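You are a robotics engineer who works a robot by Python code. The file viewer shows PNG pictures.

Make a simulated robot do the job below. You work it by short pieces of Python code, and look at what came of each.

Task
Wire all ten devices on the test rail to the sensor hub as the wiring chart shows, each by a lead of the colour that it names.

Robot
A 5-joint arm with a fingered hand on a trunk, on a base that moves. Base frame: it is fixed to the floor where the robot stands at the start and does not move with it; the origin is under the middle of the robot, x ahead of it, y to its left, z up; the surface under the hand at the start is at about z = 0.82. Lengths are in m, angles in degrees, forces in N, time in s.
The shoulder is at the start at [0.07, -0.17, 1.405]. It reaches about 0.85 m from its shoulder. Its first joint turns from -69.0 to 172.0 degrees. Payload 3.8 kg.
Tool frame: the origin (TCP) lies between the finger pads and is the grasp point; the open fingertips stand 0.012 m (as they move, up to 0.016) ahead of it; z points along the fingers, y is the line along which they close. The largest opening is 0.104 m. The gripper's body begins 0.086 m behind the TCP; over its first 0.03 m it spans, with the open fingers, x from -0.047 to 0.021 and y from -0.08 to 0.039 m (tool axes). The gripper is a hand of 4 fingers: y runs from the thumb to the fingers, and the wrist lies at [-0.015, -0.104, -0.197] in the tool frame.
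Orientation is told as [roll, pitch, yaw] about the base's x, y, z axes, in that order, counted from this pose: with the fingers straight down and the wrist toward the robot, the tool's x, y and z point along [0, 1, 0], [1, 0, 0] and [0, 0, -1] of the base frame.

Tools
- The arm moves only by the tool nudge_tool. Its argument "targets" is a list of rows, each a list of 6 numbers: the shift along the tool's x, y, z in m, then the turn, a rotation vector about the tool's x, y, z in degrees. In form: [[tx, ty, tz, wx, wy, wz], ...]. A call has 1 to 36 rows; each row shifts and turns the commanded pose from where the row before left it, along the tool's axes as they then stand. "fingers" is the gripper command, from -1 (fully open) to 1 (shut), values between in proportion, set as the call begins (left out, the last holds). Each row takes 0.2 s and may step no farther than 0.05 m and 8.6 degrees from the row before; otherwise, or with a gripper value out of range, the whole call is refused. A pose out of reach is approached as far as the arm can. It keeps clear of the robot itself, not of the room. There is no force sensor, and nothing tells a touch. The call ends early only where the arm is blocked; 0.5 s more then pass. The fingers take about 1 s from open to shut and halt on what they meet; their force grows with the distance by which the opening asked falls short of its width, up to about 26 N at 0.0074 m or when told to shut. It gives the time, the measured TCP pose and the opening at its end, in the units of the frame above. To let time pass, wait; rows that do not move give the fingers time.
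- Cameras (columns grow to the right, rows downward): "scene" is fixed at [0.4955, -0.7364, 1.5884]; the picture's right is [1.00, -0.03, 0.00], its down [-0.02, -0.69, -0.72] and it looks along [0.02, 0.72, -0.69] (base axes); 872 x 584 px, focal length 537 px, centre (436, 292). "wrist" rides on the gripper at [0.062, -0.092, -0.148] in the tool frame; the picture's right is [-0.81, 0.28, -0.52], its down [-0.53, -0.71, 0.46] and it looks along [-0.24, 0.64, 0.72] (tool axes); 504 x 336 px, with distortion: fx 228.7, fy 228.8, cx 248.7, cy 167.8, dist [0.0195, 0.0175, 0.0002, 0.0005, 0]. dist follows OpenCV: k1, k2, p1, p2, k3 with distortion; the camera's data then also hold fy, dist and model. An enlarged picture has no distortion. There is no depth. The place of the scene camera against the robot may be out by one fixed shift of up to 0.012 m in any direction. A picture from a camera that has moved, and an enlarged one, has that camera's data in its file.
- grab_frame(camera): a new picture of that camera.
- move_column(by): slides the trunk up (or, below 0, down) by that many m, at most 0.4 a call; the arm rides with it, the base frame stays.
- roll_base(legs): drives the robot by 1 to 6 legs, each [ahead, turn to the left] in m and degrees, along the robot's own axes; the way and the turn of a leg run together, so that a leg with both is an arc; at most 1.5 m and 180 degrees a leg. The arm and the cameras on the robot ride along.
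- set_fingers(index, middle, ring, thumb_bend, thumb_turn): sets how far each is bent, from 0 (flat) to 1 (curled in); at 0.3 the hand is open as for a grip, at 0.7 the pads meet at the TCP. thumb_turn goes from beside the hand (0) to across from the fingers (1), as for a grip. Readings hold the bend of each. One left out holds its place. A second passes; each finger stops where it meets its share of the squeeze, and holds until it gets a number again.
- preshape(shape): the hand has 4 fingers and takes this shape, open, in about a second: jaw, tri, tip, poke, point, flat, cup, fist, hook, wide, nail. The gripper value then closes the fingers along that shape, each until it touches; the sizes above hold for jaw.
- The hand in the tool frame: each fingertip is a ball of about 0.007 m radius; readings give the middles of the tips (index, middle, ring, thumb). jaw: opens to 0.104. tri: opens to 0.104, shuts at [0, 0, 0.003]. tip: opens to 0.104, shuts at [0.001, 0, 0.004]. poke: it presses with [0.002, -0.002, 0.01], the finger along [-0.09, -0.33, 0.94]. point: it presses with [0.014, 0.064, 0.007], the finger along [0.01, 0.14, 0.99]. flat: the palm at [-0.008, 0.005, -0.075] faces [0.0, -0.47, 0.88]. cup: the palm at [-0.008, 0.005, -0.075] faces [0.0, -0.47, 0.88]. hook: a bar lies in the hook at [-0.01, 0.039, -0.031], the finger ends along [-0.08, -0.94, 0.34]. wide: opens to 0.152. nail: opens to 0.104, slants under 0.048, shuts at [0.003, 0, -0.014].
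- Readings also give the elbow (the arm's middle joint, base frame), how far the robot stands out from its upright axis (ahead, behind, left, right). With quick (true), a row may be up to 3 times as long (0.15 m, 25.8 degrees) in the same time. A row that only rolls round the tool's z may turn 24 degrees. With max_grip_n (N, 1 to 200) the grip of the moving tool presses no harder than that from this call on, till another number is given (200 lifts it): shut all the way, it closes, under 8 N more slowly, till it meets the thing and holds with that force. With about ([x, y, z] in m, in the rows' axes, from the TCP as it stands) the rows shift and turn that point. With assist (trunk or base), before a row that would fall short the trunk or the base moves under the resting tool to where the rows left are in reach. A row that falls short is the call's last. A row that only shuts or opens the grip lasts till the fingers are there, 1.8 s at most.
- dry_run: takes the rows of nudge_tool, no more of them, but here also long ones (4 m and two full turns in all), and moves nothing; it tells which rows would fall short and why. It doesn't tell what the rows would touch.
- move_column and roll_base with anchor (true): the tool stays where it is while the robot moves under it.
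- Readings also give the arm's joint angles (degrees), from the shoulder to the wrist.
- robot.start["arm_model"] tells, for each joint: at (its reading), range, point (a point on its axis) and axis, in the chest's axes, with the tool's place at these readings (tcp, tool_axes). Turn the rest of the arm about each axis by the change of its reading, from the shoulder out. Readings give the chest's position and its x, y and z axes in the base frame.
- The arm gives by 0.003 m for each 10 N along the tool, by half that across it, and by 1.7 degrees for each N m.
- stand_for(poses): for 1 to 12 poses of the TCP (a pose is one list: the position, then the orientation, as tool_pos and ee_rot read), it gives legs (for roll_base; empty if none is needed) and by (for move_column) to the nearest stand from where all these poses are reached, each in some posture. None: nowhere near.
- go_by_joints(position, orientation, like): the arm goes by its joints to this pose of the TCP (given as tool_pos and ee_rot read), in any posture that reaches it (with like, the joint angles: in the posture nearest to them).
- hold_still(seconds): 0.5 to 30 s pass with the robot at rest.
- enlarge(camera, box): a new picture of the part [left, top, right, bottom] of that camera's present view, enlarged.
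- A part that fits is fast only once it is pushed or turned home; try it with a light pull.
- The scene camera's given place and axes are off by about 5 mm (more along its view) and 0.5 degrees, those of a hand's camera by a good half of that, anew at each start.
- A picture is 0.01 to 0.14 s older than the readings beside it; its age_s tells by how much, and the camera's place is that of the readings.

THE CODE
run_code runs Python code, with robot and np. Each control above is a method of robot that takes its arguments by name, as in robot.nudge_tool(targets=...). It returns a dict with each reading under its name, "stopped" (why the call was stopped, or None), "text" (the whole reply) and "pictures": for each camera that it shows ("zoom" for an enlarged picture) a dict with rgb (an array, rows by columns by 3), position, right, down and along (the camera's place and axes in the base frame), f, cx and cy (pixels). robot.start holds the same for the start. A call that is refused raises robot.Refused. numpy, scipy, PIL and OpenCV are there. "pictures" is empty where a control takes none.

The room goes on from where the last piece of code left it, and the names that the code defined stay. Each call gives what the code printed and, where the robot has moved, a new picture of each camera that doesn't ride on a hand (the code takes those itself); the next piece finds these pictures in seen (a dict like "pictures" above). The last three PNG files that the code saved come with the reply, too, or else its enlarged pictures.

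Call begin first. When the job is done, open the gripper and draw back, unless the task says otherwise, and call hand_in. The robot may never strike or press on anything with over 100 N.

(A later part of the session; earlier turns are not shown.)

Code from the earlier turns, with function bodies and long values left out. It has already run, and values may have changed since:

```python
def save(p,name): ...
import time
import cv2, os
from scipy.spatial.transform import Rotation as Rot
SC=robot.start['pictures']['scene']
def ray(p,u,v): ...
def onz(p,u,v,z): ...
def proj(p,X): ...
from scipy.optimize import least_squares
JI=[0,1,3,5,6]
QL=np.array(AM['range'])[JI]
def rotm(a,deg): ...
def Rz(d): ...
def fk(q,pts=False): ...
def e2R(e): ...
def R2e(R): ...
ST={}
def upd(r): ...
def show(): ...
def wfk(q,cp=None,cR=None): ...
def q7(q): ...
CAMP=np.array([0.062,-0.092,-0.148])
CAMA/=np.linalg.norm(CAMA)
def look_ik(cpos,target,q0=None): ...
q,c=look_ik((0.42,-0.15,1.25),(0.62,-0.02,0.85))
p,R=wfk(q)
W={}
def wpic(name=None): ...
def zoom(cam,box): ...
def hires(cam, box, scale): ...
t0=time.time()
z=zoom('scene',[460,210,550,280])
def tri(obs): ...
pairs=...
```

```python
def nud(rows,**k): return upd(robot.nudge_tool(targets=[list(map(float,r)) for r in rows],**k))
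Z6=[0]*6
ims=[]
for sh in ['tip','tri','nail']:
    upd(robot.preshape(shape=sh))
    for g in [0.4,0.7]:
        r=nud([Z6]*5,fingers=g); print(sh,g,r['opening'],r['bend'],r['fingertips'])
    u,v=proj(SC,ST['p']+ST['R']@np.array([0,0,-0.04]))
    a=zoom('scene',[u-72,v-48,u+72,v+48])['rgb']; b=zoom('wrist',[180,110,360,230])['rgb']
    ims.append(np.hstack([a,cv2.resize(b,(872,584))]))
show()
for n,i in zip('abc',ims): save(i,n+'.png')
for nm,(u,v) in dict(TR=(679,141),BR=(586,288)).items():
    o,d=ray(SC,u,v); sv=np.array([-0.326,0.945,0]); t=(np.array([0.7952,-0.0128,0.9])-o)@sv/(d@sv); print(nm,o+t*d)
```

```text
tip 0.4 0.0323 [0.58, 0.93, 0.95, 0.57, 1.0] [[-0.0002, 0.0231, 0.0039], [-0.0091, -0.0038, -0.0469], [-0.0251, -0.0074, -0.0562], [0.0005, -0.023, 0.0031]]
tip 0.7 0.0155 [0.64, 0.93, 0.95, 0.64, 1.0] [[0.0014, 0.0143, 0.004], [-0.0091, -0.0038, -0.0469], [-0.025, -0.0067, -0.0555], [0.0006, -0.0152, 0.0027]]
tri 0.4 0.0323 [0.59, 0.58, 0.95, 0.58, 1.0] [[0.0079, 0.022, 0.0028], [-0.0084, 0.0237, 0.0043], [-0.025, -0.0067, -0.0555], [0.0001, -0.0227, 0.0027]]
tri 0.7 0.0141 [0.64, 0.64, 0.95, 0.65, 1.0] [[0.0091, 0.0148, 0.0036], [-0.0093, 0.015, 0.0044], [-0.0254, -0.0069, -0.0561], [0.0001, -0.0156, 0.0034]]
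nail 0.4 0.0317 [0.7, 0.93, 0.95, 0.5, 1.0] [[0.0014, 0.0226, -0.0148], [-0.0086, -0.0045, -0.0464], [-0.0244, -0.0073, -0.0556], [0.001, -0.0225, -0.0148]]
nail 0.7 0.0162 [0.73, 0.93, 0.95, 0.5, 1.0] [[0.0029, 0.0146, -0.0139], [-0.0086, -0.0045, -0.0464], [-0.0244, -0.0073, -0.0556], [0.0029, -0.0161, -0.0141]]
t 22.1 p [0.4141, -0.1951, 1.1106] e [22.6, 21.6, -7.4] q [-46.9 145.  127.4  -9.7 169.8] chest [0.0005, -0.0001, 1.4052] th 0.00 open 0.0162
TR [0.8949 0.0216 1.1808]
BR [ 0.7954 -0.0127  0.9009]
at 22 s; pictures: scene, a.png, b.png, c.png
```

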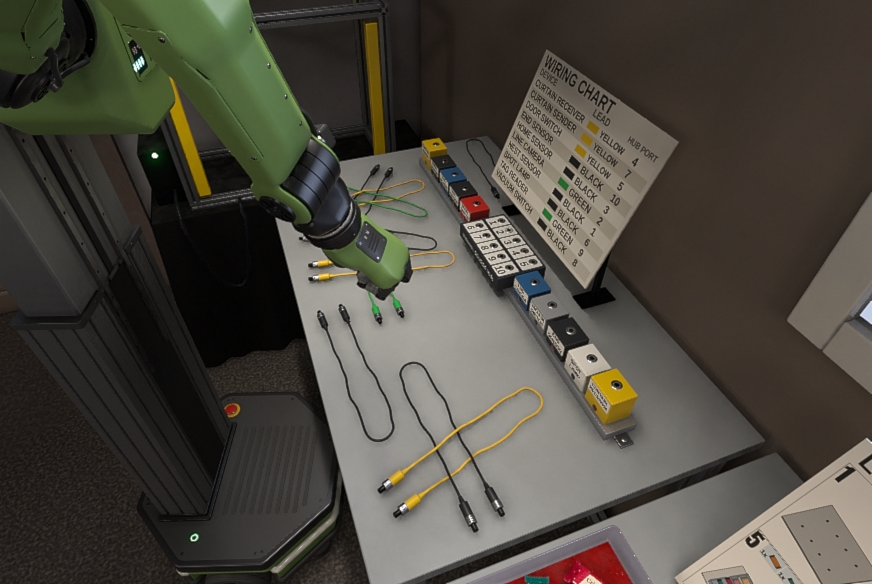

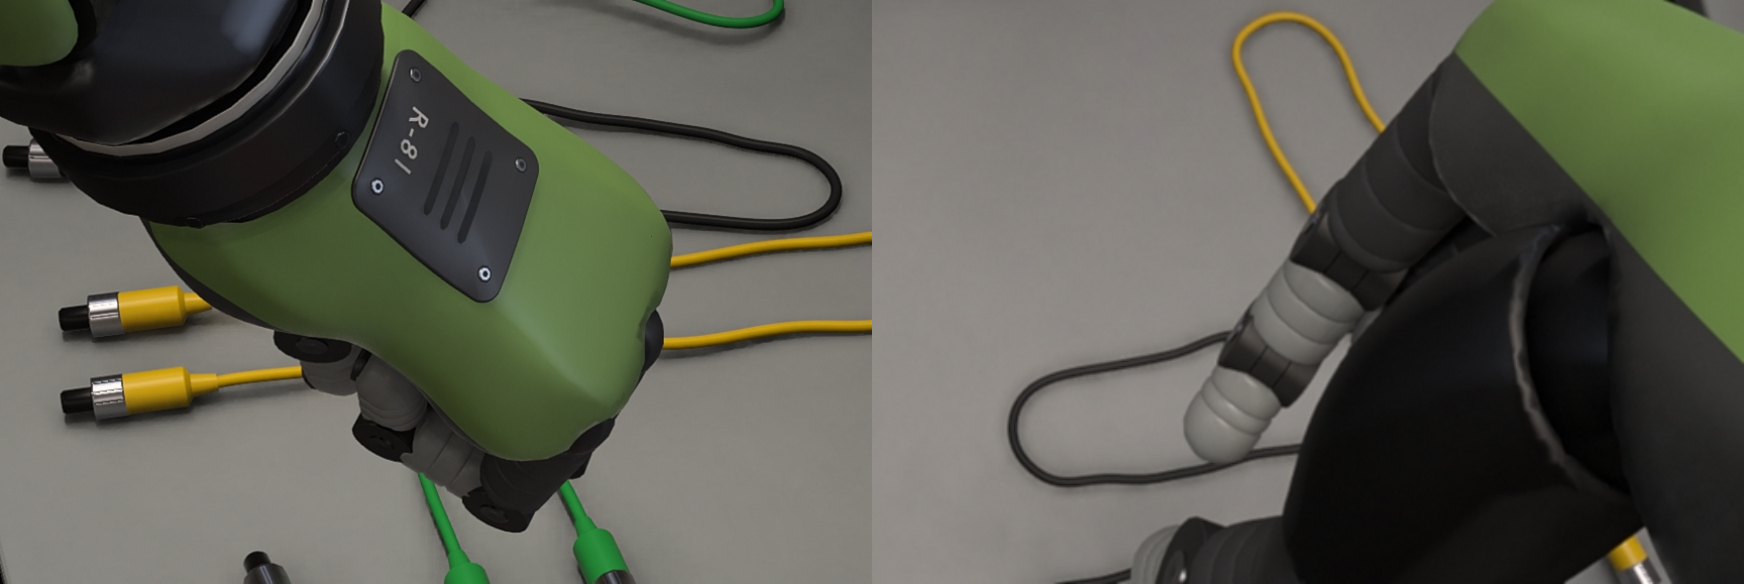

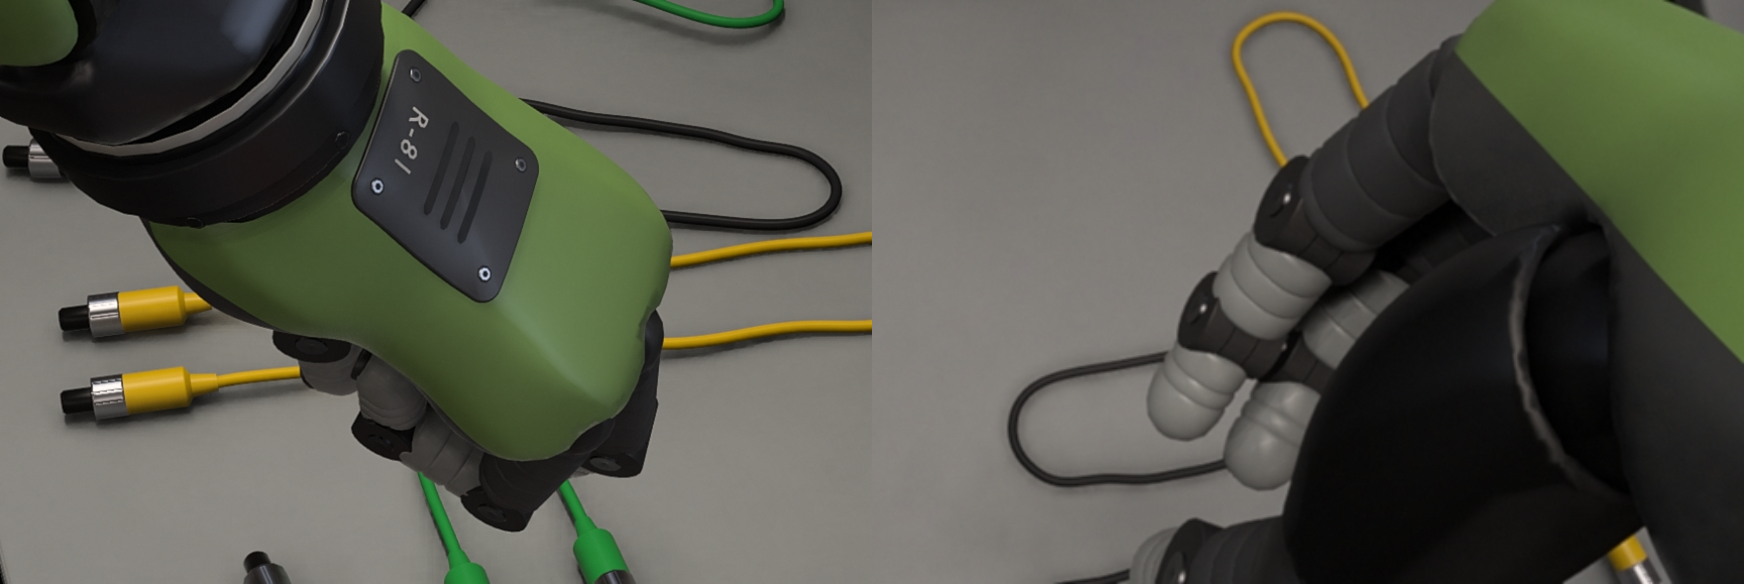

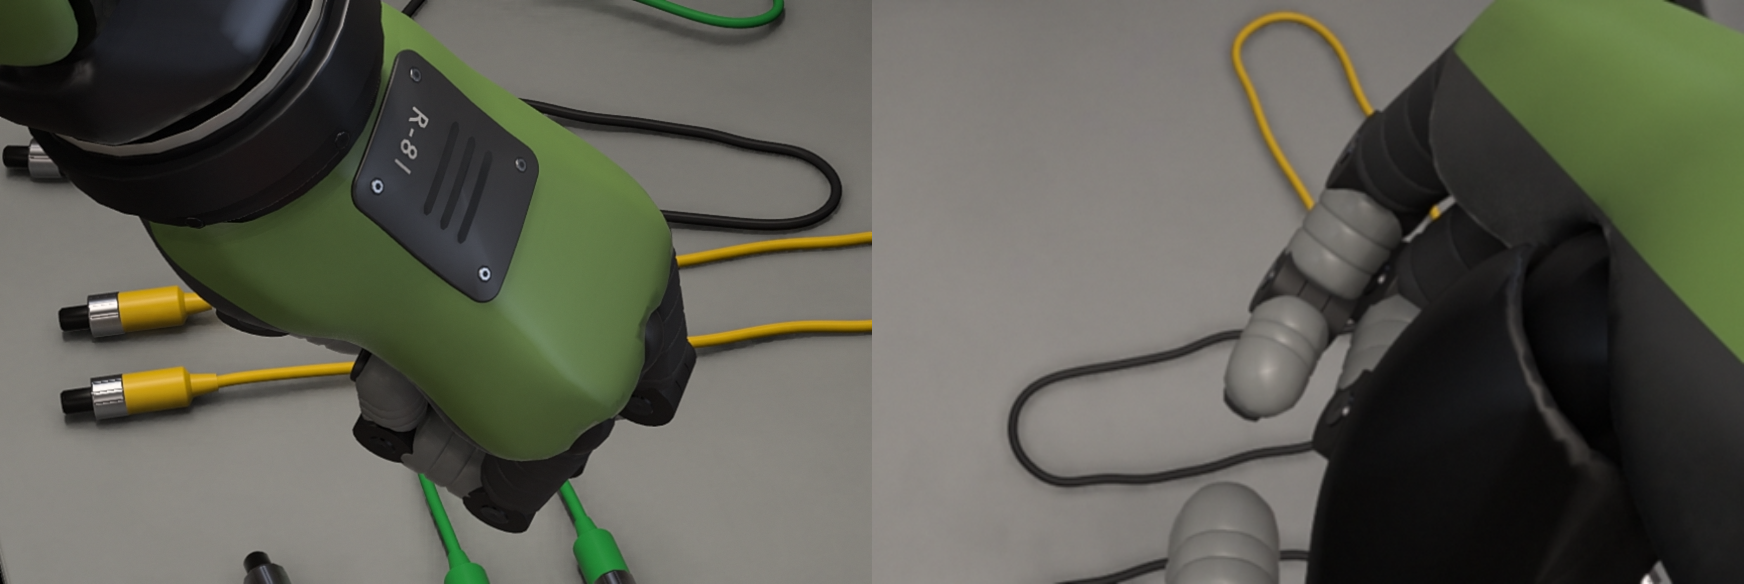

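```python
upd(robot.preshape(shape='tip')); nud([Z6],fingers=0.4)
ANG=np.degrees(np.arctan2(0.326,0.945)); NV=np.array([np.cos(np.radians(ANG)),np.sin(np.radians(ANG)),0]); SV=np.array([-NV[1],NV[0],0]); UP=np.array([0,0,1.])
def ns(p): p=np.array(p); return np.stack([p@NV,p@SV,p[...,2]],-1)
def xyz(n,s,z): return n*NV+s*SV+z*UP
SOCK={}
for i in range(5):
    SOCK[str(i+1)]=xyz(0.7108,0.011-0.0375*i,0.873); SOCK[str(i+6)]=xyz(0.657,0.011-0.0375*i,0.873)
for i,(k,z) in enumerate(zip(['LC','VS','ES','SL','CR'],[.883,.883,.883,.883,.894])): SOCK[k]=xyz(0.678,-0.2047-0.0678*i,z)
for i,(k,z) in enumerate(zip(['DS','NS','TR','HS','CS'],[.885,.885,.885,.885,.896])): SOCK[k]=xyz(0.678,0.077+0.0678*i,z)
# crude hand model: spheres in tool frame (x,y,z,r)
HAND=np.array([[0.001,0.016,0.003,0.0075],[0.001,-0.016,0.003,0.0075],[0.001,0.023,-0.018,0.010],[0.002,0.030,-0.04,0.011],[0.004,0.03,-0.065,0.013],
 [0,-0.028,-0.02,0.011],[0,-0.036,-0.045,0.014],[0,-0.035,-0.08,0.022],[-0.01,0.018,-0.038,0.011],[-0.01,0.0,-0.038,0.009],[-0.027,0.018,-0.042,0.011],[-0.027,-0.002,-0.042,0.009],
 [-0.028,0.02,-0.075,0.019],[0.002,0.02,-0.085,0.02],[-0.012,-0.02,-0.11,0.036],[-0.013,-0.06,-0.145,0.042],[0.062,-0.092,-0.155,0.028],[-0.015,-0.104,-0.197,0.052]])
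def bodypts(q,cp,cR):
    p,R,P,A=fk(q,True)
    S=[np.c_[p+HAND[:,:3]@R.T,HAND[:,3]]]
    for a,b,r in((P[1],P[2],0.075),(P[2],P[3],0.06)):
        t=np.linspace(0,1,5)[:,None]; S.append(np.c_[a+(b-a)*t,np.full(5,r)])
    S=np.vstack(S); S[:,:3]=cp+S[:,:3]@cR.T; return S
def boxd(P,lo,hi): 
    d=np.maximum(np.array(lo)-P,P-np.array(hi)); return np.linalg.norm(np.maximum(d,0),axis=1)+np.minimum(d.max(1),0)
TZ=0.818
def clear(S,parts=False):
    P=ns(S[:,:3]);r=S[:,3]
    tab=boxd(P,(0.235,-0.62,0.77),(0.92,0.5,TZ))-r
    rail=np.minimum(boxd(P,(0.645,-0.505,0.8),(0.705,0.378,0.886)),boxd(P,(0.62,-0.168,0.8),(0.728,0.04,0.873)))
    rail=np.minimum(rail,np.minimum(boxd(P,(0.645,-0.505,0.8),(0.705,-0.448,0.897)),boxd(P,(0.645,0.32,0.8),(0.705,0.378,0.897))))-r
    c,s=np.cos(np.radians(20.6)),np.sin(np.radians(20.6))
    dn,dz=P[:,0]-0.747,P[:,2]-0.90
    C=np.c_[dn*c-dz*s,P[:,1],dn*s+dz*c]
    chart=boxd(C,(0,-0.272,0),(0.008,0.145,0.30))-r
    wall=0.92-P[:,0]-r
    if parts: return tab,rail,chart,wall
    return np.minimum(np.minimum(tab,rail),np.minimum(chart,wall))
for nm,(u,v) in dict(BL=(492,176)).items(): print(nm,ns(onz(SC,u,v,0.9007)))
print(ns(onz(SC,765,441,TZ)),ns(onz(SC,490,136,TZ)),ns(onz(SC,265,174,TZ)),ns(onz(SC,370,583,TZ)))
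def goj(q):
    q=np.array(q,float); mc=min(clear(bodypts(ST['q']+(q-ST['q'])*t,ST['cp'],ST['cR'])).min() for t in np.linspace(0,1,30))
    assert mc>0.03,mc
    p,R=wfk(q); r=upd(robot.go_by_joints(position=p.tolist(),orientation=R2e(R).tolist(),like=q7(q))); show(); return r
for cpos,t,q0 in [((0.5,-0.05,1.15),(0.68,0.1,0.87),None),((0.5,-0.15,1.15),(0.72,0.0,0.87),(30,0,60,-40,0)),((0.5,0.0,1.1),(0.68,0.1,0.87),(30,-15,60,-40,90))]:
    q,c=look_ik(cpos,t,q0); p,R=wfk(q); print(q,c,p,clear(bodypts(q,ST['cp'],ST['cR'])).min())
```

```text
BL [0.7488 0.1475 0.9007]
[ 0.8858 -0.6132  0.818 ] [0.9003 0.4742 0.818 ] [0.2416 0.4929 0.818 ] [ 0.2336 -0.5942  0.818 ]
[-52.5897 145.     124.6395 -13.6464 170.    ] 3.146129146926856 [ 0.4192 -0.2133  1.0776] 0.2439862646896735
[  27.334   -11.0091   89.4883  -87.896  -126.9045] 0.0003882026734896227 [ 0.6319 -0.0928  1.0336] 0.14747422040400748
[  7.9477 -21.      80.8611 -39.8828  81.4814] 0.03003888243965832 [0.5949 0.071  0.951 ] 0.06604777349227514
at 25 s; pictures: scene
```

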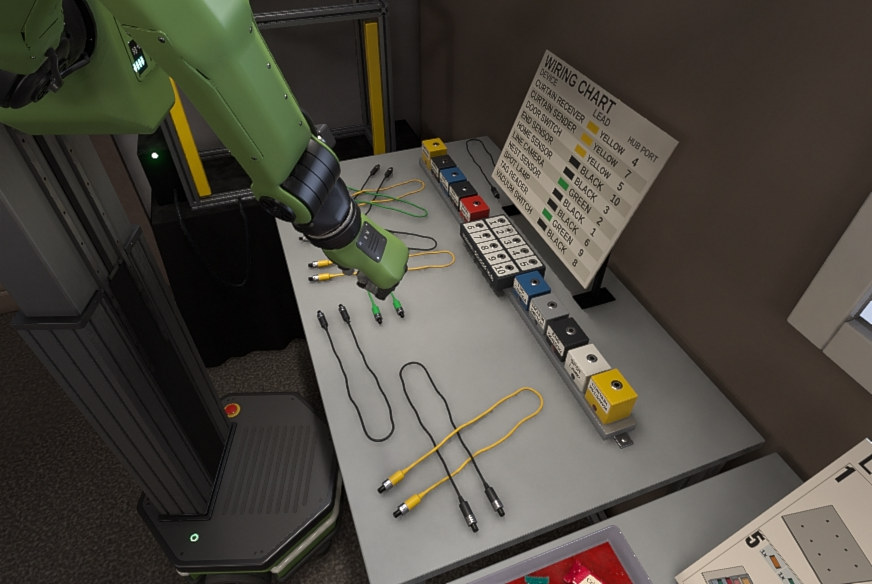

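```python
_p,_R,_P,_A=fk(np.zeros(5),True)
SH=_P[1].copy(); UV=_P[2]-_P[1]; FV=_P[3]-_P[2]; WT=_R.T@(_P[3]-_p); AT=_R.T@_A[4]; RZERO=_R.copy()
ZMIN,ZMAX=1.10,1.485
def arm_ik(p,R,sg):
    # p (...,3) R (...,3,3) in chest frame -> q, residual
    Wp=p+R@WT; a=R@AT; w=Wp-SH; L=np.linalg.norm(w,axis=-1)
    n=np.cross(w,a); n=sg*n/np.maximum(np.linalg.norm(n,axis=-1,keepdims=True),1e-9)
    lu,lf=np.hypot(UV[0],UV[2]),np.hypot(FV[0],FV[2]); au,af=np.arctan2(UV[0],-UV[2]),np.arctan2(FV[0],-FV[2])
    c=(L**2-lu**2-lf**2)/(2*lu*lf); ok=np.abs(c)<1; e=np.arccos(np.clip(c,-1,1)); q4=e+au-af
    aw=au+np.arctan2(lf*np.sin(e),lu+lf*np.cos(e))
    wh=w/L[...,None]; t=np.cross(n,wh)
    dn=wh*np.cos(aw)[...,None]-t*np.sin(aw)[...,None]; xl=wh*np.sin(aw)[...,None]+t*np.cos(aw)[...,None]; yl=-n
    q1=np.arctan2(xl[...,2],xl[...,0]); q2=np.arctan2(-dn[...,1],yl[...,1])
    tot=np.arctan2((a*xl).sum(-1),(a*dn).sum(-1)); q6=(tot-q4+np.pi)%(2*np.pi)-np.pi
    xt=R@(RZERO.T@np.array([0,1.,0])); q7_=np.arctan2((np.cross(yl,xt)*a).sum(-1),(yl*xt).sum(-1))
    q=np.degrees(np.stack([q1,q2,q4,q6,q7_],-1)); q[...,0]=(q[...,0]+120)%360-120
    return q,np.where(ok,xl[...,1],np.nan)
def margin(q): return np.minimum(q-QL[:,0],QL[:,1]-q).min(-1)
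def refine(p,R,q,z,th,bxy):
    cR=Rz(th)
    def f(x):
        pp,RR=wfk(x[:5],np.array([bxy[0],bxy[1],x[5]]),cR); return np.r_[(pp-p)*10,Rot.from_matrix(RR@R.T).as_rotvec()*2]
    s=least_squares(f,np.r_[q,z],x_scale=[10]*5+[0.1]); return s.x[:5],s.x[5],np.sqrt(2*s.cost)
def sols(p,R,bxy=(0,0),ths=np.arange(-60,130,2.),mm=4):
    zs=np.arange(ZMIN,ZMAX,0.005); out=[]
    for th in ths:
        cR=Rz(th); pc=(p-np.c_[np.full(len(zs),bxy[0]),np.full(len(zs),bxy[1]),zs])@cR; Rc=np.broadcast_to(cR.T@R,(len(zs),3,3))
        for sg in(1,-1):
            q,res=arm_ik(pc,Rc,sg)
            for i in np.where(res[:-1]*res[1:]<0)[0]:
                if abs(res[i]-res[i+1])>0.2 or np.abs(q[i]-q[i+1]).max()>30: continue
                t=res[i]/(res[i]-res[i+1]); qq=q[i]+t*(q[i+1]-q[i]); z=zs[i]+t*0.005
                if margin(qq)>mm: out.append((th,z,qq,abs(res[i]-res[i+1])/0.005))
    return out
q=np.array([-40,100,90,-20,100.]);p,R=fk(q);print(arm_ik(p,R,1),arm_ik(p,R,-1))
DN=-UP
def hv(deg): return np.array([np.cos(np.radians(deg)),np.sin(np.radians(deg)),0])
def Rpick(head,phi):
    p=hv(head);c,s=np.cos(np.radians(phi)),np.sin(np.radians(phi)); z=c*p+s*DN;x=s*p-c*DN; return np.c_[x,np.cross(z,x),z]
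def Rins(head,phi):
    h=hv(head);c,s=np.cos(np.radians(phi)),np.sin(np.radians(phi)); z=c*DN+s*h;x=s*DN-c*h; return np.c_[x,np.cross(z,x),z]
def summ(L,p=None,k=4,bxy=(0,0)):
    if not L: print('   none');return
    for th,z,q,g in L[::max(1,len(L)//k)]:
        S=bodypts(q,np.array([bxy[0],bxy[1],z]),Rz(th)); print('   th %.0f z %.3f'%(th,z),np.round(q),'g %.2f'%g,'arm clear %.3f'%clear(S[len(HAND)-2:]).min())
for k in ['8','CR','CS']:
    for h in(-60,-40,-20,0,20):
        print(k,h); summ(sols(SOCK[k]+UP*0.025,Rins(ANG+h,50)),k=3)
```

```text
(array([-39.994 , 100.0103,  90.0043, -19.9993, 100.0019]), array(-0.0002)) (array([ 93.6187,  42.7897,  90.0043, -79.3992, -79.9981]), array(-0.9715))
8 -60
   th 62 z 1.125 [   8.   52.  123. -101.    2.] g 1.39 arm clear 0.029
   th 72 z 1.244 [-24.  67. 116. -86.  38.] g 2.80 arm clear 0.104
   th 82 z 1.310 [-46.  74. 108. -79.  65.] g 3.09 arm clear 0.104
   th 92 z 1.349 [-61.  75. 101. -74.  84.] g 3.25 arm clear 0.104
8 -40
   th 44 z 1.132 [ 20.  22. 120. -85. -40.] g 1.70 arm clear -0.047
   th 50 z 1.195 [  7.  32. 118. -74. -25.] g 5.70 arm clear 0.021
   th 56 z 1.219 [ -4.  45. 118. -69.  -8.] g 17.04 arm clear 0.084
8 -20
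   th 50 z 1.110 [-34. 120. 124. -40.  60.] g 2.14 arm clear 0.104
   th 52 z 1.129 [-34. 112. 124. -41.  54.] g 2.13 arm clear 0.104
   th 54 z 1.150 [-34. 104. 123. -42.  47.] g 1.98 arm clear 0.104
   th 56 z 1.174 [-32.  95. 122. -42.  38.] g 1.71 arm clear 0.104
   th 58 z 1.208 [-30.  83. 119. -41.  27.] g 1.14 arm clear 0.104
8 0
   th 48 z 1.103 [-27. 109. 116. -12.  38.] g 1.30 arm clear 0.104
   th 56 z 1.232 [-32.  82. 108. -12.  15.] g 1.49 arm clear 0.104
   th 64 z 1.355 [-31.  60.  91.  -1.  -3.] g 1.40 arm clear 0.104
   th 72 z 1.467 [-24.  44.  64.  16. -15.] g 1.59 arm clear 0.104
8 20
   th 50 z 1.138 [-29. 101. 103.  16.  21.] g 1.27 arm clear 0.089
   th 64 z 1.314 [-38.  73.  85.  22.  -1.] g 2.01 arm clear 0.089
   th 78 z 1.428 [-34.  54.  58.  38. -12.] g 2.50 arm clear 0.089
   th 92 z 1.479 [-24.  44.  16.  64. -16.] g 11.32 arm clear 0.089
CR -60
   th 22 z 1.109 [-51. 138.  84. -19.  88.] g 1.88 arm clear 0.124
   th 34 z 1.178 [-47. 113.  86. -24.  70.] g 2.48 arm clear 0.124
   th 46 z 1.299 [-28.  75.  75. -22.  33.] g 0.88 arm clear 0.124
CR -40
   th 30 z 1.104 [-33. 111.  82.   2.  51.] g 1.40 arm clear 0.125
   th 40 z 1.240 [-31.  85.  74.   2.  30.] g 1.60 arm clear 0.125
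   th 50 z 1.365 [-22.  64.  50.  15.  13.] g 1.94 arm clear 0.125
   th 86 z 1.205 [ 163.  116.   54.  -87. -151.] g 0.83 arm clear 0.125
CR -20
   th 34 z 1.117 [-30. 101.  67.  32.  33.] g 1.19 arm clear 0.125
   th 46 z 1.266 [-30.  79.  51.  37.  17.] g 2.14 arm clear 0.125
   th 58 z 1.328 [-26.  66.  24.  53.  10.] g 5.57 arm clear 0.125
CR 0
   th 44 z 1.111 [-31.  94.  37.  70.  21.] g 1.41 arm clear 0.125
   th 48 z 1.148 [-32.  89.  31.  73.  17.] g 2.09 arm clear 0.125
   th 52 z 1.165 [-32.  85.  23.  77.  15.] g 3.11 arm clear 0.125
   th 56 z 1.160 [-32.  82.  13.  84.  15.] g 8.38 arm clear 0.125
CR 20
   none
CS -60
   th 110 z 1.191 [  11.   61.   83. -103.   25.] g 0.71 arm clear 0.127
   th 116 z 1.315 [ -0.  57.  69. -88.  39.] g 1.77 arm clear 0.127
   th 122 z 1.383 [ -4.  54.  55. -77.  46.] g 2.53 arm clear 0.127
   th 128 z 1.427 [ -5.  52.  39. -66.  50.] g 3.72 arm clear 0.127
CS -40
   th 102 z 1.166 [ 13.  57.  96. -93.  10.] g 0.94 arm clear 0.102
   th 110 z 1.297 [ -8.  60.  85. -78.  32.] g 2.24 arm clear 0.127
   th 118 z 1.368 [-19.  59.  74. -68.  45.] g 3.01 arm clear 0.127
   th 126 z 1.418 [-25.  57.  63. -60.  55.] g 3.67 arm clear 0.127
CS -20
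   th 88 z 1.131 [ 28.  39. 101. -83. -23.] g 1.11 arm clear 0.018
   th 98 z 1.257 [  2.  53.  95. -66.   5.] g 3.81 arm clear 0.127
   th 108 z 1.312 [-21.  66.  91. -58.  34.] g 5.18 arm clear 0.127
   th 118 z 1.343 [-50.  80.  86. -54.  69.] g 4.19 arm clear 0.127
CS 0
   th 42 z 1.307 [ 45. -19.  41. -30. -79.] g 3.24 arm clear 0.125
   th 84 z 1.167 [-53. 138. 100. -37.  89.] g 2.57 arm clear 0.125
   th 94 z 1.203 [-47. 113. 102. -40.  70.] g 2.96 arm clear 0.125
   th 102 z 1.281 [-29.  76.  95. -39.  33.] g 0.34 arm clear 0.125
CS 20
   th 86 z 1.103 [-32. 117. 100. -12.  55.] g 1.49 arm clear 0.093
   th 94 z 1.212 [-32.  92.  96. -15.  35.] g 1.57 arm clear 0.093
   th 102 z 1.345 [-25.  65.  79.  -7.  11.] g 1.13 arm clear 0.093
   th 110 z 1.478 [-11.  47.  43.  16.  -7.] g 1.96 arm clear 0.093
at 25 s; pictures: none, as the robot has not moved
```

```python
S0=SC
PL={'Y1a':((380,491),(399,476)),'Y1b':((394,516),(418,499)),'K1a':((476,531),(463,503)),'K1b':((503,516),(488,488)),'K2a':((319,310),(325,327)),'K2b':((340,304),(347,321)),
'G1a':((380,324),(375,308)),'G1b':((402,318),(396,302)),'Y2a':((308,279),(330,277)),'Y2b':((308,265),(330,263)),'K3a':((299,240),(320,239)),'K3b':((303,226),(322,226)),
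'Y3a':((308,213),(328,209)),'Y3b':((301,206),(320,203)),'G2a':((311,188),(326,191)),'G2b':((320,180),(335,183)),'K4a':((379,165),(372,175)),'K4b':((392,168),(386,178)),'K5a':((498,198),(493,188))}
for k,(a,b) in PL.items():
    A=onz(S0,*a,0.826);B=onz(S0,*b,0.826); hd=np.degrees(np.arctan2(*(A-B)[[1,0]])); g=A-0.033*hv(hd)
    print(k,g,ns(g),'head %.0f'%hd); summ(sols(g,Rpick(hd,50)),k=2)
```

```text
Y1a [ 0.4478 -0.3412  0.826 ] [ 0.3121 -0.4686  0.826 ] head -140
   none
Y1b [ 0.4713 -0.3813  0.826 ] [ 0.3212 -0.5141  0.826 ] head -145
   none
K1a [ 0.5481 -0.3938  0.826 ] [ 0.3897 -0.551   0.826 ] head -69
   none
K1b [ 0.5878 -0.3739  0.826 ] [ 0.4337 -0.5451  0.826 ] head -68
   none
K2a [ 0.2947 -0.014   0.826 ] [ 0.274  -0.1093  0.826 ] head 111
   th 32 z 1.215 [-60.  53. 140. -21.  85.] g 1.73 arm clear 0.102
   th 46 z 1.337 [-59.  32. 114.  -0.  74.] g 1.34 arm clear 0.102
K2b [0.3349 0.0019 0.826 ] [ 0.3172 -0.1074  0.826 ] head 111
   th 34 z 1.210 [-55.  59. 138. -22.  93.] g 1.76 arm clear 0.090
   th 46 z 1.324 [-55.  38. 115.  -4.  81.] g 1.47 arm clear 0.090
   th 58 z 1.455 [-45.  23.  80.  18.  75.] g 1.12 arm clear 0.090
G1a [0.3972 0.0074 0.826 ] [ 0.3779 -0.1225  0.826 ] head -75
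   th 52 z 1.460 [  18.    9.   38. -107. -136.] g 0.70 arm clear 0.089
G1b [0.4391 0.0222 0.826 ] [ 0.4224 -0.1222  0.826 ] head -74
   th 54 z 1.450 [  28.   12.   21. -101. -139.] g 1.98 arm clear 0.068
Y2a [0.2806 0.1131 0.826 ] [0.3021 0.0154 0.826 ] head -174
   th 50 z 1.101 [-46. 116. 135.  17. 106.] g 1.59 arm clear 0.089
   th 58 z 1.175 [-59. 104. 128.  15.  94.] g 2.24 arm clear 0.089
Y2b [0.274  0.1586 0.826 ] [0.3107 0.0606 0.826 ] head -173
   th 58 z 1.115 [-48. 111. 134.  12. 107.] g 1.78 arm clear 0.089
   th 68 z 1.198 [-60.  95. 126.  12.  94.] g 2.39 arm clear 0.089
   th 128 z 1.442 [-55.  23.  52.  57.  70.] g 1.77 arm clear 0.089
K3a [0.2408 0.2449 0.826 ] [0.3075 0.153  0.826 ] head -177
   th 70 z 1.105 [-44. 106. 139.  -1. 116.] g 1.78 arm clear 0.089
   th 100 z 1.314 [-62.  56. 108.  14.  84.] g 2.28 arm clear 0.089
K3b [0.2418 0.2957 0.826 ] [0.325  0.2006 0.826 ] head 178
   th 76 z 1.110 [-42. 102. 136.  -6. 120.] g 1.82 arm clear 0.089
   th 102 z 1.317 [-56.  55. 106.  10.  90.] g 2.14 arm clear 0.089
Y3a [0.2443 0.3595 0.826 ] [0.3482 0.2602 0.826 ] head -162
   th 86 z 1.112 [-42. 107. 119.  18. 119.] g 1.65 arm clear 0.090
   th 108 z 1.283 [-56.  73.  98.  25.  96.] g 2.51 arm clear 0.090
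Y3b [0.2233 0.3876 0.826 ] [0.3375 0.2936 0.826 ] head -165
   th 90 z 1.119 [-41. 104. 121.  11. 121.] g 1.71 arm clear 0.090
   th 110 z 1.283 [-54.  71. 100.  19.  99.] g 2.39 arm clear 0.090
G2a [0.2356 0.4483 0.826 ] [0.3689 0.347  0.826 ] head 160
   th 92 z 1.106 [-37.  98. 132. -28. 141.] g 1.76 arm clear 0.089
   th 106 z 1.293 [-40.  54. 107. -13. 106.] g 1.38 arm clear 0.089
G2b [0.2537 0.4859 0.826 ] [0.3983 0.3766 0.826 ] head 159
   th 94 z 1.107 [-37. 100. 125. -22. 144.] g 1.75 arm clear 0.089
   th 108 z 1.287 [-39.  59. 102. -11. 112.] g 1.47 arm clear 0.089
   th 122 z 1.469 [-24.  34.  52.  21.  95.] g 1.77 arm clear 0.089
K4a [0.3645 0.5383 0.826 ] [0.5201 0.39   0.826 ] head 72
   th 110 z 1.162 [ -10.   53.  117. -108.  151.] g 1.72 arm clear 0.063
   th 114 z 1.213 [ -18.   54.  111. -101.  160.] g 2.14 arm clear 0.089
   th 118 z 1.253 [-24.  53. 106. -95. 167.] g 2.45 arm clear 0.089
K4b [0.4015 0.5213 0.826 ] [0.5495 0.3619 0.826 ] head 74
   th 102 z 1.117 [  -3.   52.  120. -109.  139.] g 1.47 arm clear 0.014
   th 108 z 1.199 [-17.  55. 113. -97. 154.] g 2.25 arm clear 0.089
   th 114 z 1.254 [-27.  56. 106. -89. 166.] g 2.72 arm clear 0.089
K5a [0.6766 0.4338 0.826 ] [0.7811 0.1895 0.826 ] head -80
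   none
at 25 s; pictures: none, as the robot has not moved
```

```python
def turn(th):
    d=th-ST['th']; r=upd(robot.roll_base(legs=[[0,float(d)]])); show(); return r
def column(z):
    r=upd(robot.move_column(by=float(z-ST['cp'][2]))); return r
r=turn(64); print(r['text'])
V=[]
W['s2']=hires('wrist',[0,0,504,336],2.5); save(W['s2'],'a.png')
```

```text
t 28.0 p [0.3492, 0.2953, 1.1108] e [22.5, 21.6, 57.8] q [-46.9 145.3 127.5  -9.7 170. ] chest [0.0001, 0.0005, 1.4054] th 65.38 open 0.0314
time: 28.0
tool_pos: [0.3492, 0.2953, 1.1108]
ee_rot: [22.5, 21.6, 57.8]
opening: 0.0314
shape: tip
bend: [0.57, 0.93, 0.95, 0.57, 1.0]
fingertips: [[-0.0003, 0.0223, 0.0043], [-0.0086, -0.0045, -0.0464], [-0.0244, -0.0073, -0.0556], [-0.0002, -0.0248, 0.0027]]
joint angles: [-46.9, 145.3, 0.0, 127.5, 0.0, -9.7, 170.0]
elbow: [0.4537, 0.1149, 1.5716]
trunk travel left (down, up): [-0.858, 0.082]
robot x, y, heading: [-0.0034, -0.0014, 65.6]
stands out: [0.479, 0.272, 0.309, 0.438]
chest position: [0.0001, 0.0005, 1.4054]
chest axes: [[0.4166, 0.9091, -0.0003], [-0.9091, 0.4166, 0.0], [0.0001, 0.0003, 1.0]]
at 28 s; pictures: scene, a.png
```

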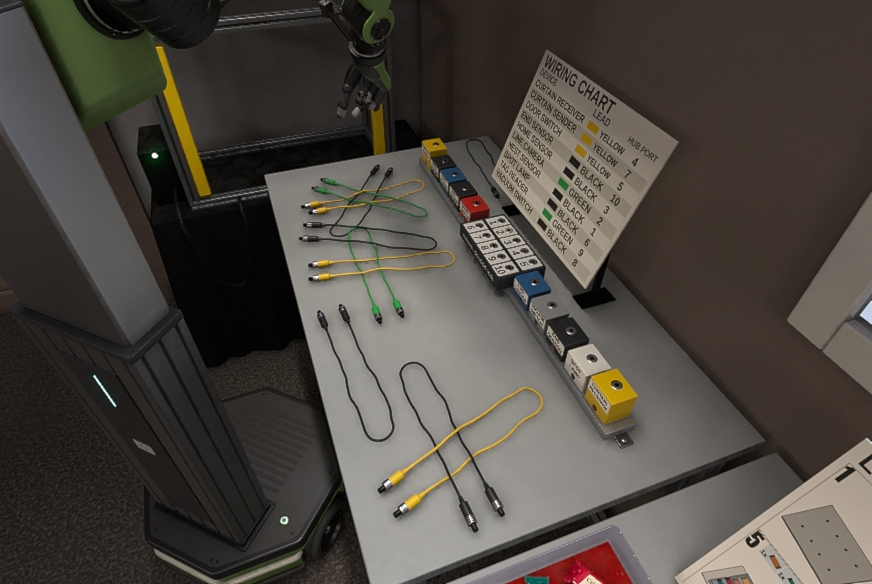

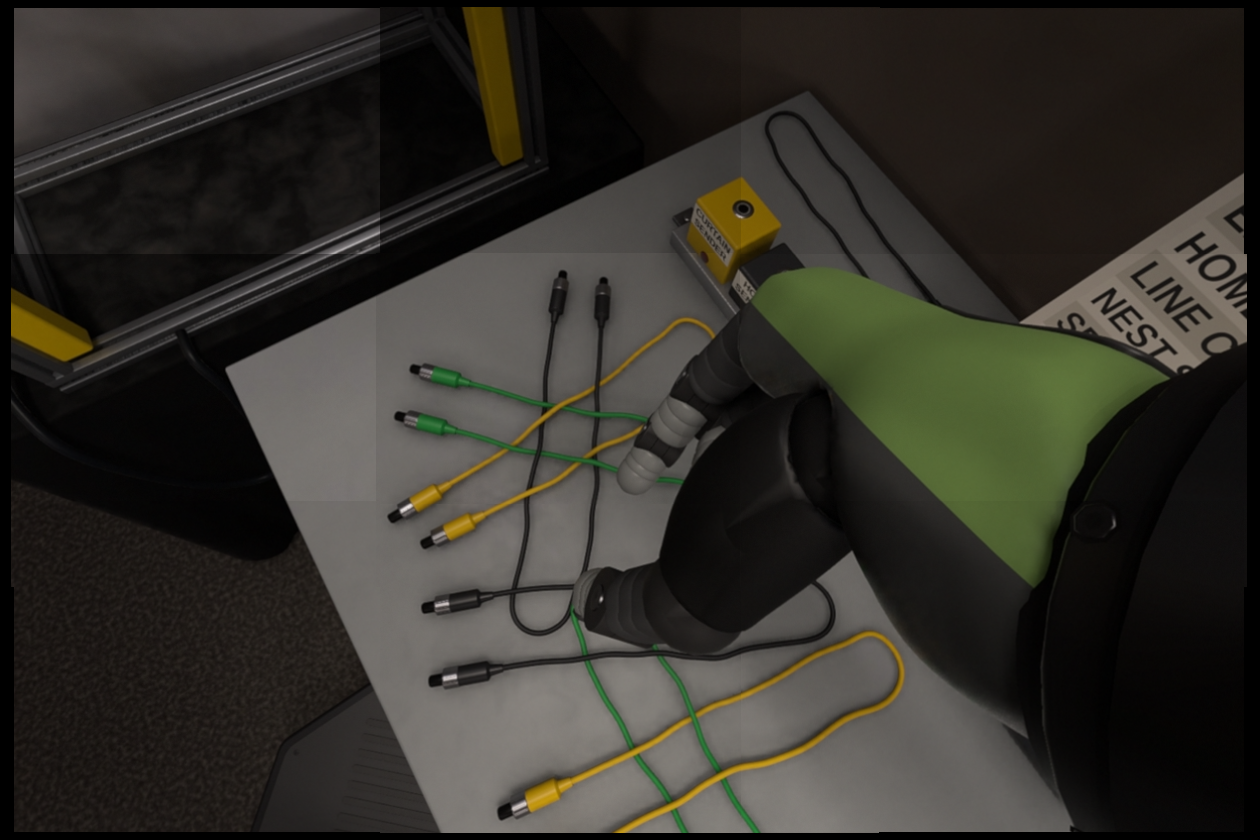

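```python
def rows_from(poses,p0=None,R0_=None):
    p0=ST['p'] if p0 is None else p0; Rp=ST['R'] if R0_ is None else R0_; rows=[]
    for p,R in poses:
        rows.append(np.r_[Rp.T@(p-p0),np.degrees(Rot.from_matrix(Rp.T@R).as_rotvec())]); p0,Rp=p,R
    return rows
def followq(q,step=0.03,astep=6,minc=0.02,**k):
    q=np.array(q,float); q0=ST['q'].copy(); ts=np.linspace(0,1,201); P=[wfk(q0+(q-q0)*t) for t in ts]
    mc=min(clear(bodypts(q0+(q-q0)*t,ST['cp'],ST['cR'])).min() for t in ts[::5]); assert mc>minc,mc
    d=[0]+[max(np.linalg.norm(P[i+1][0]-P[i][0])/step,np.degrees(Rot.from_matrix(P[i][1].T@P[i+1][1]).magnitude())/astep) for i in range(200)]
    c=np.cumsum(d); n=max(1,int(np.ceil(c[-1]))); tt=np.interp(np.linspace(0,c[-1],n+1)[1:],c,ts)
    rows=rows_from([wfk(q0+(q-q0)*t) for t in tt])
    for i in range(0,len(rows),36):
        r=nud(rows[i:i+36],**k)
        if r['stopped']: break
    return r
def wcam(p,R):
    a=np.array([[-0.81,0.28,-0.52],[-0.53,-0.71,0.46],[-0.24,0.64,0.72]])
    return dict(position=p+R@CAMP,right=R@a[0],down=R@a[1],along=R@a[2],f=228.7,cx=248.7,cy=167.8)
def free_px(uv):
    u,v=uv[...,0],uv[...,1]
    return (u>20)&(v>15)&(v<320)&(u<480)&((u<235)|(v<95))
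rng=np.random.default_rng(0); C=[]
HUB=np.array([SOCK[str(i)] for i in range(1,11)])
for i in range(60000):
    q=rng.uniform([-60,20,50,-90,-60],[10,120,135,50,150]); p,R=wfk(q); c=wcam(p,R); d=np.linalg.norm(c['position']-HUB.mean(0))
    if d>0.36 or c['position'][2]<1.02 or (HUB.mean(0)-c['position'])@c['along']<0.12: continue
    if free_px(proj(c,HUB)).sum()<10: continue
    if clear(bodypts(q,ST['cp'],ST['cR'])).min()<0.07: continue
    C.append((q,c['position'],d,proj(c,HUB).mean(0)))
print(len(C))
F=np.array([np.r_[c[1]*10,c[0][4]/60,c[3]/120] for c in C]); idx=[0]
for i in range(7): idx.append(int(np.argmax(np.min([np.linalg.norm(F-F[j],axis=1) for j in idx],0))))
CQ=sorted([C[i] for i in idx],key=lambda c:-c[0][4])
for c in CQ: print(np.round(c[0]),c[1],round(c[2],2),np.round(c[3]))
r=followq(CQ[0][0]); show(); print(r['text'])
```

```text
456
[-59.  99. 127. -81. 145.] [0.4409 0.1499 1.1495] 0.36 [169. 225.]
[-57.  69.  67.  34. 127.] [ 0.5604 -0.0985  1.0827] 0.35 [192.  74.]
[-58.  90. 112. -54.  74.] [0.4584 0.05   1.0616] 0.3 [218. 111.]
[-50. 103.  69.  48.  52.] [0.6457 0.0219 1.1937] 0.35 [147. 247.]
[  6.  40.  94. -87. -26.] [0.5035 0.1818 1.0867] 0.27 [176. 138.]
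[-37.  72.  66.  48. -42.] [ 0.6861 -0.0694  1.034 ] 0.28 [169. 119.]
[-31.  67. 112. -85. -47.] [ 0.51   -0.0002  1.1311] 0.34 [375.  58.]
[-52.  65. 123. -34. -54.] [ 0.4463 -0.0281  1.0569] 0.35 [139. 262.]
t 31.1 p [0.5814, 0.1137, 1.0356] e [3.3, -18.7, 7.2] q [-58.3  99.  127.5 -80.7 144.8] chest [0.0002, 0.0003, 1.4054] th 65.31 open 0.0314
time: 31.1
tool_pos: [0.5814, 0.1137, 1.0356]
ee_rot: [3.3, -18.7, 7.2]
opening: 0.0314
shape: tip
bend: [0.57, 0.93, 0.95, 0.57, 1.0]
fingertips: [[-0.0003, 0.0223, 0.0043], [-0.0086, -0.0045, -0.0464], [-0.0244, -0.0073, -0.0556], [-0.0002, -0.0248, 0.0027]]
joint angles: [-58.3, 99.0, 0.0, 127.5, 0.0, -80.7, 144.8]
elbow: [0.5147, -0.0897, 1.4052]
joints allow a turn about the tool's z of: [0.0, 0.0]
trunk travel left (down, up): [-0.858, 0.082]
robot x, y, heading: [-0.0034, -0.0014, 65.5]
stands out: [0.373, 0.272, 0.309, 0.578]
chest position: [0.0002, 0.0003, 1.4054]
chest axes: [[0.4178, 0.9086, -0.0002], [-0.9086, 0.4178, 0.0001], [0.0002, 0.0001, 1.0]]
at 31 s; pictures: scene
```

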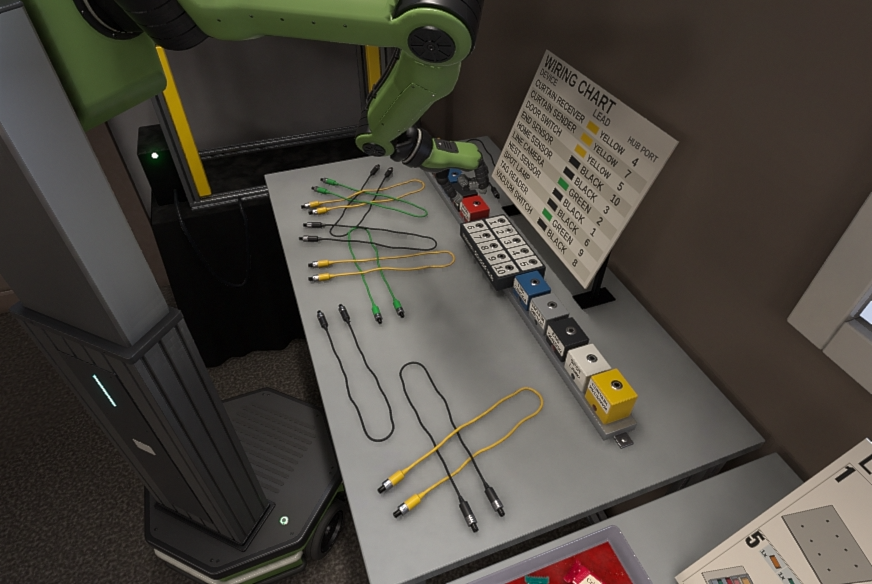

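```python
def rawcam(cam): return robot.grab_frame(camera=cam)['pictures'][cam]
def projd(p,X):
    if p.get('dist') is None: return proj(p,X)
    X=np.array(X,float)-p['position']; z=X@p['along']; x,y=(X@p['right'])/z,(X@p['down'])/z; r2=x*x+y*y; k=1+p['dist'][0]*r2+p['dist'][1]*r2*r2
    return np.stack([p['cx']+p['f']*x*k,p['cy']+p['f']*y*k],-1)
def zoomat(cam,X,scale=6):
    c=wcam(ST['p'],ST['R']) if cam=='wrist' else SC; Wd,Hd=(504,336) if cam=='wrist' else (872,584)
    if cam=='wrist': c['dist']=[0.0195,0.0175]
    u,v=projd(c,X); w,h=Wd/scale,Hd/scale; x0=np.clip(u-w/2,0,Wd-w);y0=np.clip(v-h/2,0,Hd-h)
    return zoom(cam,[x0,y0,x0+w,y0+h])
def rect(p,X,half=0.016,ppm=8000,ex=None,ey=None):
    ex=-SV if ex is None else ex; ey=-NV if ey is None else ey
    n=int(2*half*ppm)+1; g=(np.arange(n)-(n-1)/2)/ppm
    G=X+g[None,:,None]*ex+g[:,None,None]*ey; uv=proj(p,G).astype(np.float32)
    return cv2.remap(p['rgb'],uv[...,0],uv[...,1],cv2.INTER_CUBIC),G
def ringk(r,w,ppm=8000,R=0.007):
    n=int(R*ppm); y,x=np.mgrid[-n:n+1,-n:n+1]/ppm; rr=np.hypot(x,y)
    k=np.exp(-((rr-r)/w)**2); k/=k.sum(); k2=np.exp(-((rr-r+0.0012)/w)**2); k2/=k2.sum(); k3=np.exp(-((rr-r-0.0011)/w)**2);k3/=k3.sum()
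    return (k-0.6*k2-0.4*k3).astype(np.float32)
RK=ringk(0.0050,0.0004)
def findsock(p,X,search=0.008):
    im,G=rect(p,X,half=search+0.008); g=np.log(im.astype(np.float32).mean(2)+12); s=cv2.filter2D(g,-1,RK); n=len(g); m=int(0.008*8000)
    ss=s[m:-m,m:-m]; j,i=np.unravel_index(ss.argmax(),ss.shape); j+=m;i+=m
    o=im.copy(); cv2.circle(o,(int(i),int(j)),int(0.0050*8000),(255,0,0),1)
    return G[j,i],float(ss.max()),o
def sockview(keys,cam='wrist',scale=4.5):
    out=[];Zs=[]
    c=wcam(ST['p'],ST['R']) if cam=='wrist' else SC
    for k in keys:
        X=SOCK[k]
        if cam=='wrist' and ((X-c['position'])@c['along']<0.05 or not free_px(proj(c,X))): continue
        z=None
        for zz in Zs:
            u,v=proj(zz,X);h,w=zz['rgb'].shape[:2]
            if 45<u<w-45 and 45<v<h-45: z=zz
        if z is None: z=zoomat(cam,X,scale);Zs.append(z)
        Y,sc,o=findsock(z,X); cv2.putText(o,'%s %.2f'%(k,sc),(2,16),0,0.6,(0,255,0),1)
        out.append(dict(k=k,Y=Y,sc=sc,im=o,cam={a:b for a,b in z.items() if a!='rgb'},cp=ST['cp'].copy(),p=ST['p'].copy(),R=ST['R'].copy(),q=ST['q'].copy(),name=cam))
    return out
def sheet(ims,n=7):
    h,w=ims[0].shape[:2]; ims=list(ims)+[np.zeros_like(ims[0])]*(-len(ims)%n)
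    return np.vstack([np.hstack(ims[i:i+n]) for i in range(0,len(ims),n)])
V=[sockview(list(SOCK))]
VS_=sockview(list(SOCK),'scene',6)
save(sheet([o['im'] for o in V[0]]),'a.png');save(sheet([o['im'] for o in VS_]),'b.png')
for o in V[0]: print(o['k'],ns(o['Y']-SOCK[o['k']]))
```

```text
1 [0.0063 0.0033 0.    ]
6 [0.006  0.0036 0.    ]
2 [0.0059 0.0027 0.    ]
7 [0.0056 0.0031 0.    ]
3 [0.0056 0.0022 0.    ]
8 [0.0055 0.0025 0.    ]
4 [0.0054 0.0017 0.    ]
9 [0.0053 0.002  0.    ]
5 [0.0051 0.0012 0.    ]
10 [0.0049 0.0016 0.    ]
DS [0.007  0.0045 0.    ]
at 31 s; pictures: a.png, b.png
```

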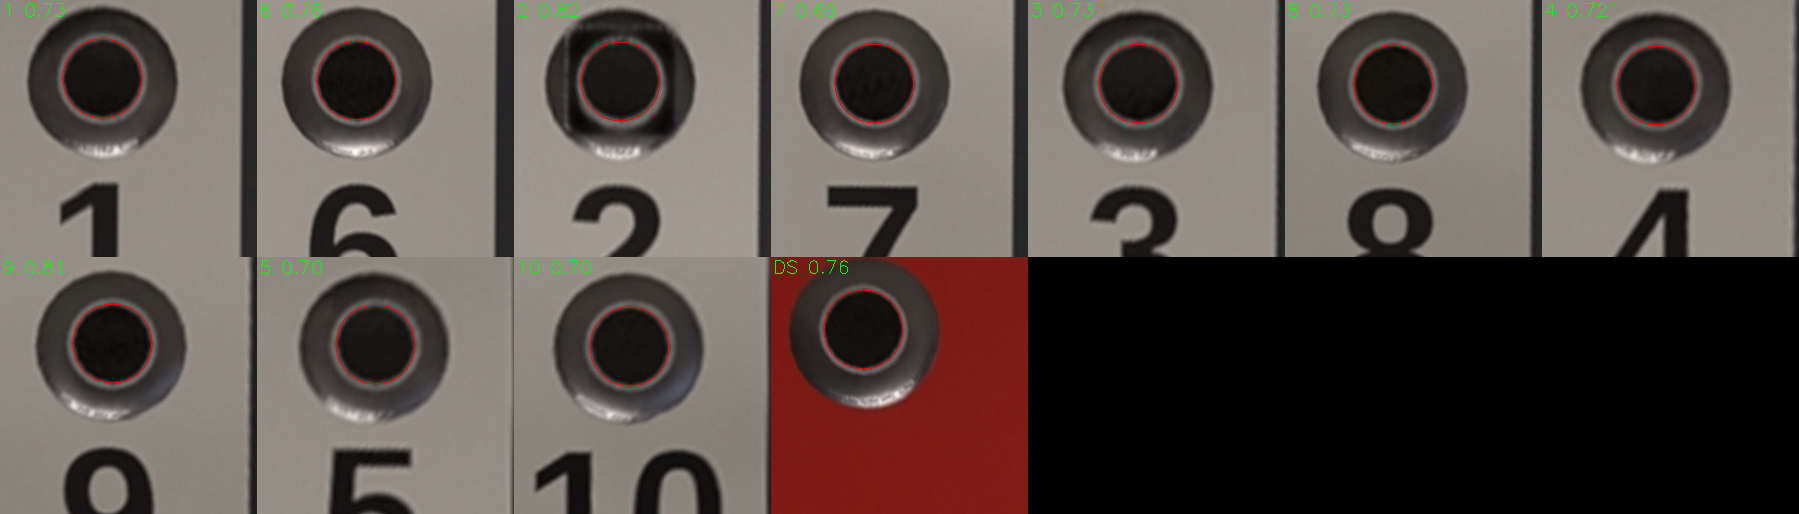

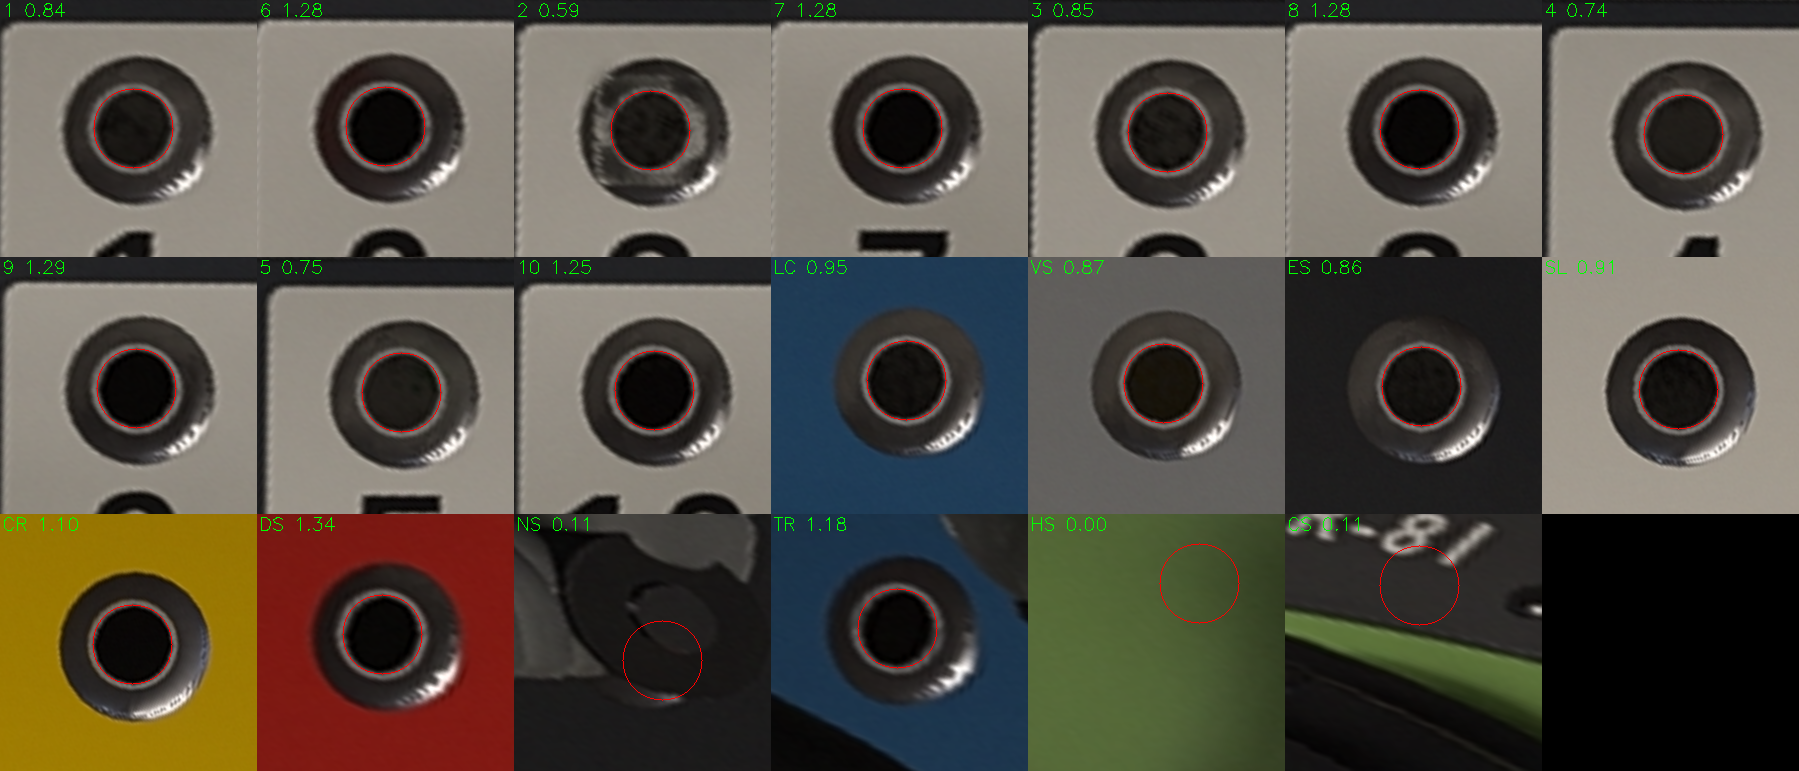

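```python
RK=ringk(0.0053,0.0004)
def findsock(p,X,search=0.012):
    im,G=rect(p,X,half=search+0.008); g=np.log(im.astype(np.float32).mean(2)+12); s=cv2.filter2D(g,-1,RK); n=len(g); m=int(0.008*8000)
    ss=s[m:-m,m:-m]; j,i=np.unravel_index(ss.argmax(),ss.shape); j+=m;i+=m
    o=im.copy(); cv2.circle(o,(int(i),int(j)),int(0.0053*8000),(255,0,0),1)
    return G[j,i],float(ss.max()),o
for c in CQ[1:]:
    try: r=followq(c[0],minc=0.04)
    except AssertionError as e: print('skip',e); continue
    show(); V.append(sockview(list(SOCK))); print([(o['k'],round(o['sc'],2)) for o in V[-1]])
    if r['stopped']: break
VS_=sockview(list(SOCK),'scene',6);print([(o['k'],round(o['sc'],2)) for o in VS_])
save(cv2.resize(sheet([o['im'] for v in V[1:] for o in v],14),None,fx=0.4,fy=0.4,interpolation=cv2.INTER_AREA),'a.png')
```

```text
skip 0.029334269940583295
t 33.8 p [0.617, 0.044, 0.9652] e [-35.2, 7.3, 57.2] q [-59.2  91.3 112.2 -54.1  76.3] chest [0.0003, 0.0003, 1.405] th 65.30 open 0.0314
[('1', 1.09), ('6', 0.88), ('2', 1.11), ('7', 0.9), ('3', 1.1), ('8', 0.77), ('4', 1.09), ('9', 0.89), ('5', 1.08), ('10', 0.82), ('LC', 0.66), ('VS', 1.12), ('ES', 0.85)]
t 36.6 p [0.6712, 0.1514, 1.0663] e [-12.2, -2.8, 122.2] q [-50.2 103.2  68.8  48.3  52.1] chest [0.0003, 0.0, 1.4059] th 65.31 open 0.0314
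[('1', 1.14), ('6', 1.11), ('2', 1.21), ('7', 1.06), ('3', 1.11), ('8', 0.98), ('4', 1.05), ('9', 0.84), ('5', 0.99), ('10', 0.74), ('DS', 1.07), ('NS', 0.89)]
skip -0.011425578000789374
t 39.6 p [0.6896, 0.1123, 1.0123] e [-72.9, 23.6, 149.7] q [-37.3  72.   66.3  47.3 -41.9] chest [0.0001, 0.0004, 1.4065] th 65.31 open 0.0314
[('1', 0.97), ('6', 1.02), ('2', 0.97), ('7', 1.19), ('3', 0.96), ('8', 1.27), ('4', 0.86), ('9', 1.2), ('5', 0.78), ('10', 1.07), ('LC', 0.92), ('DS', 0.66)]
skip 0.032594452803581066
t 41.7 p [0.4966, 0.1194, 0.9595] e [-50.0, 46.5, 149.7] q [-51.7  65.7 123.4 -34.6 -53.8] chest [0.0005, 0.0006, 1.4064] th 65.30 open 0.0314
[('1', 0.99), ('6', 0.78), ('2', 0.99), ('7', 0.86), ('3', 1.12), ('8', 0.77), ('4', 1.2), ('9', 0.81), ('5', 1.2), ('10', 0.87)]
[('1', 0.92), ('6', 1.36), ('2', 0.7), ('7', 1.37), ('3', 0.97), ('8', 1.41), ('4', 0.86), ('9', 1.39), ('5', 0.89), ('10', 1.38), ('LC', 1.05), ('VS', 1.0), ('ES', 0.96), ('SL', 1.08), ('CR', 1.25), ('DS', 1.27), ('NS', 1.18), ('TR', 1.08), ('HS', 0.99), ('CS', 1.01)]
at 42 s; pictures: scene, a.png
```

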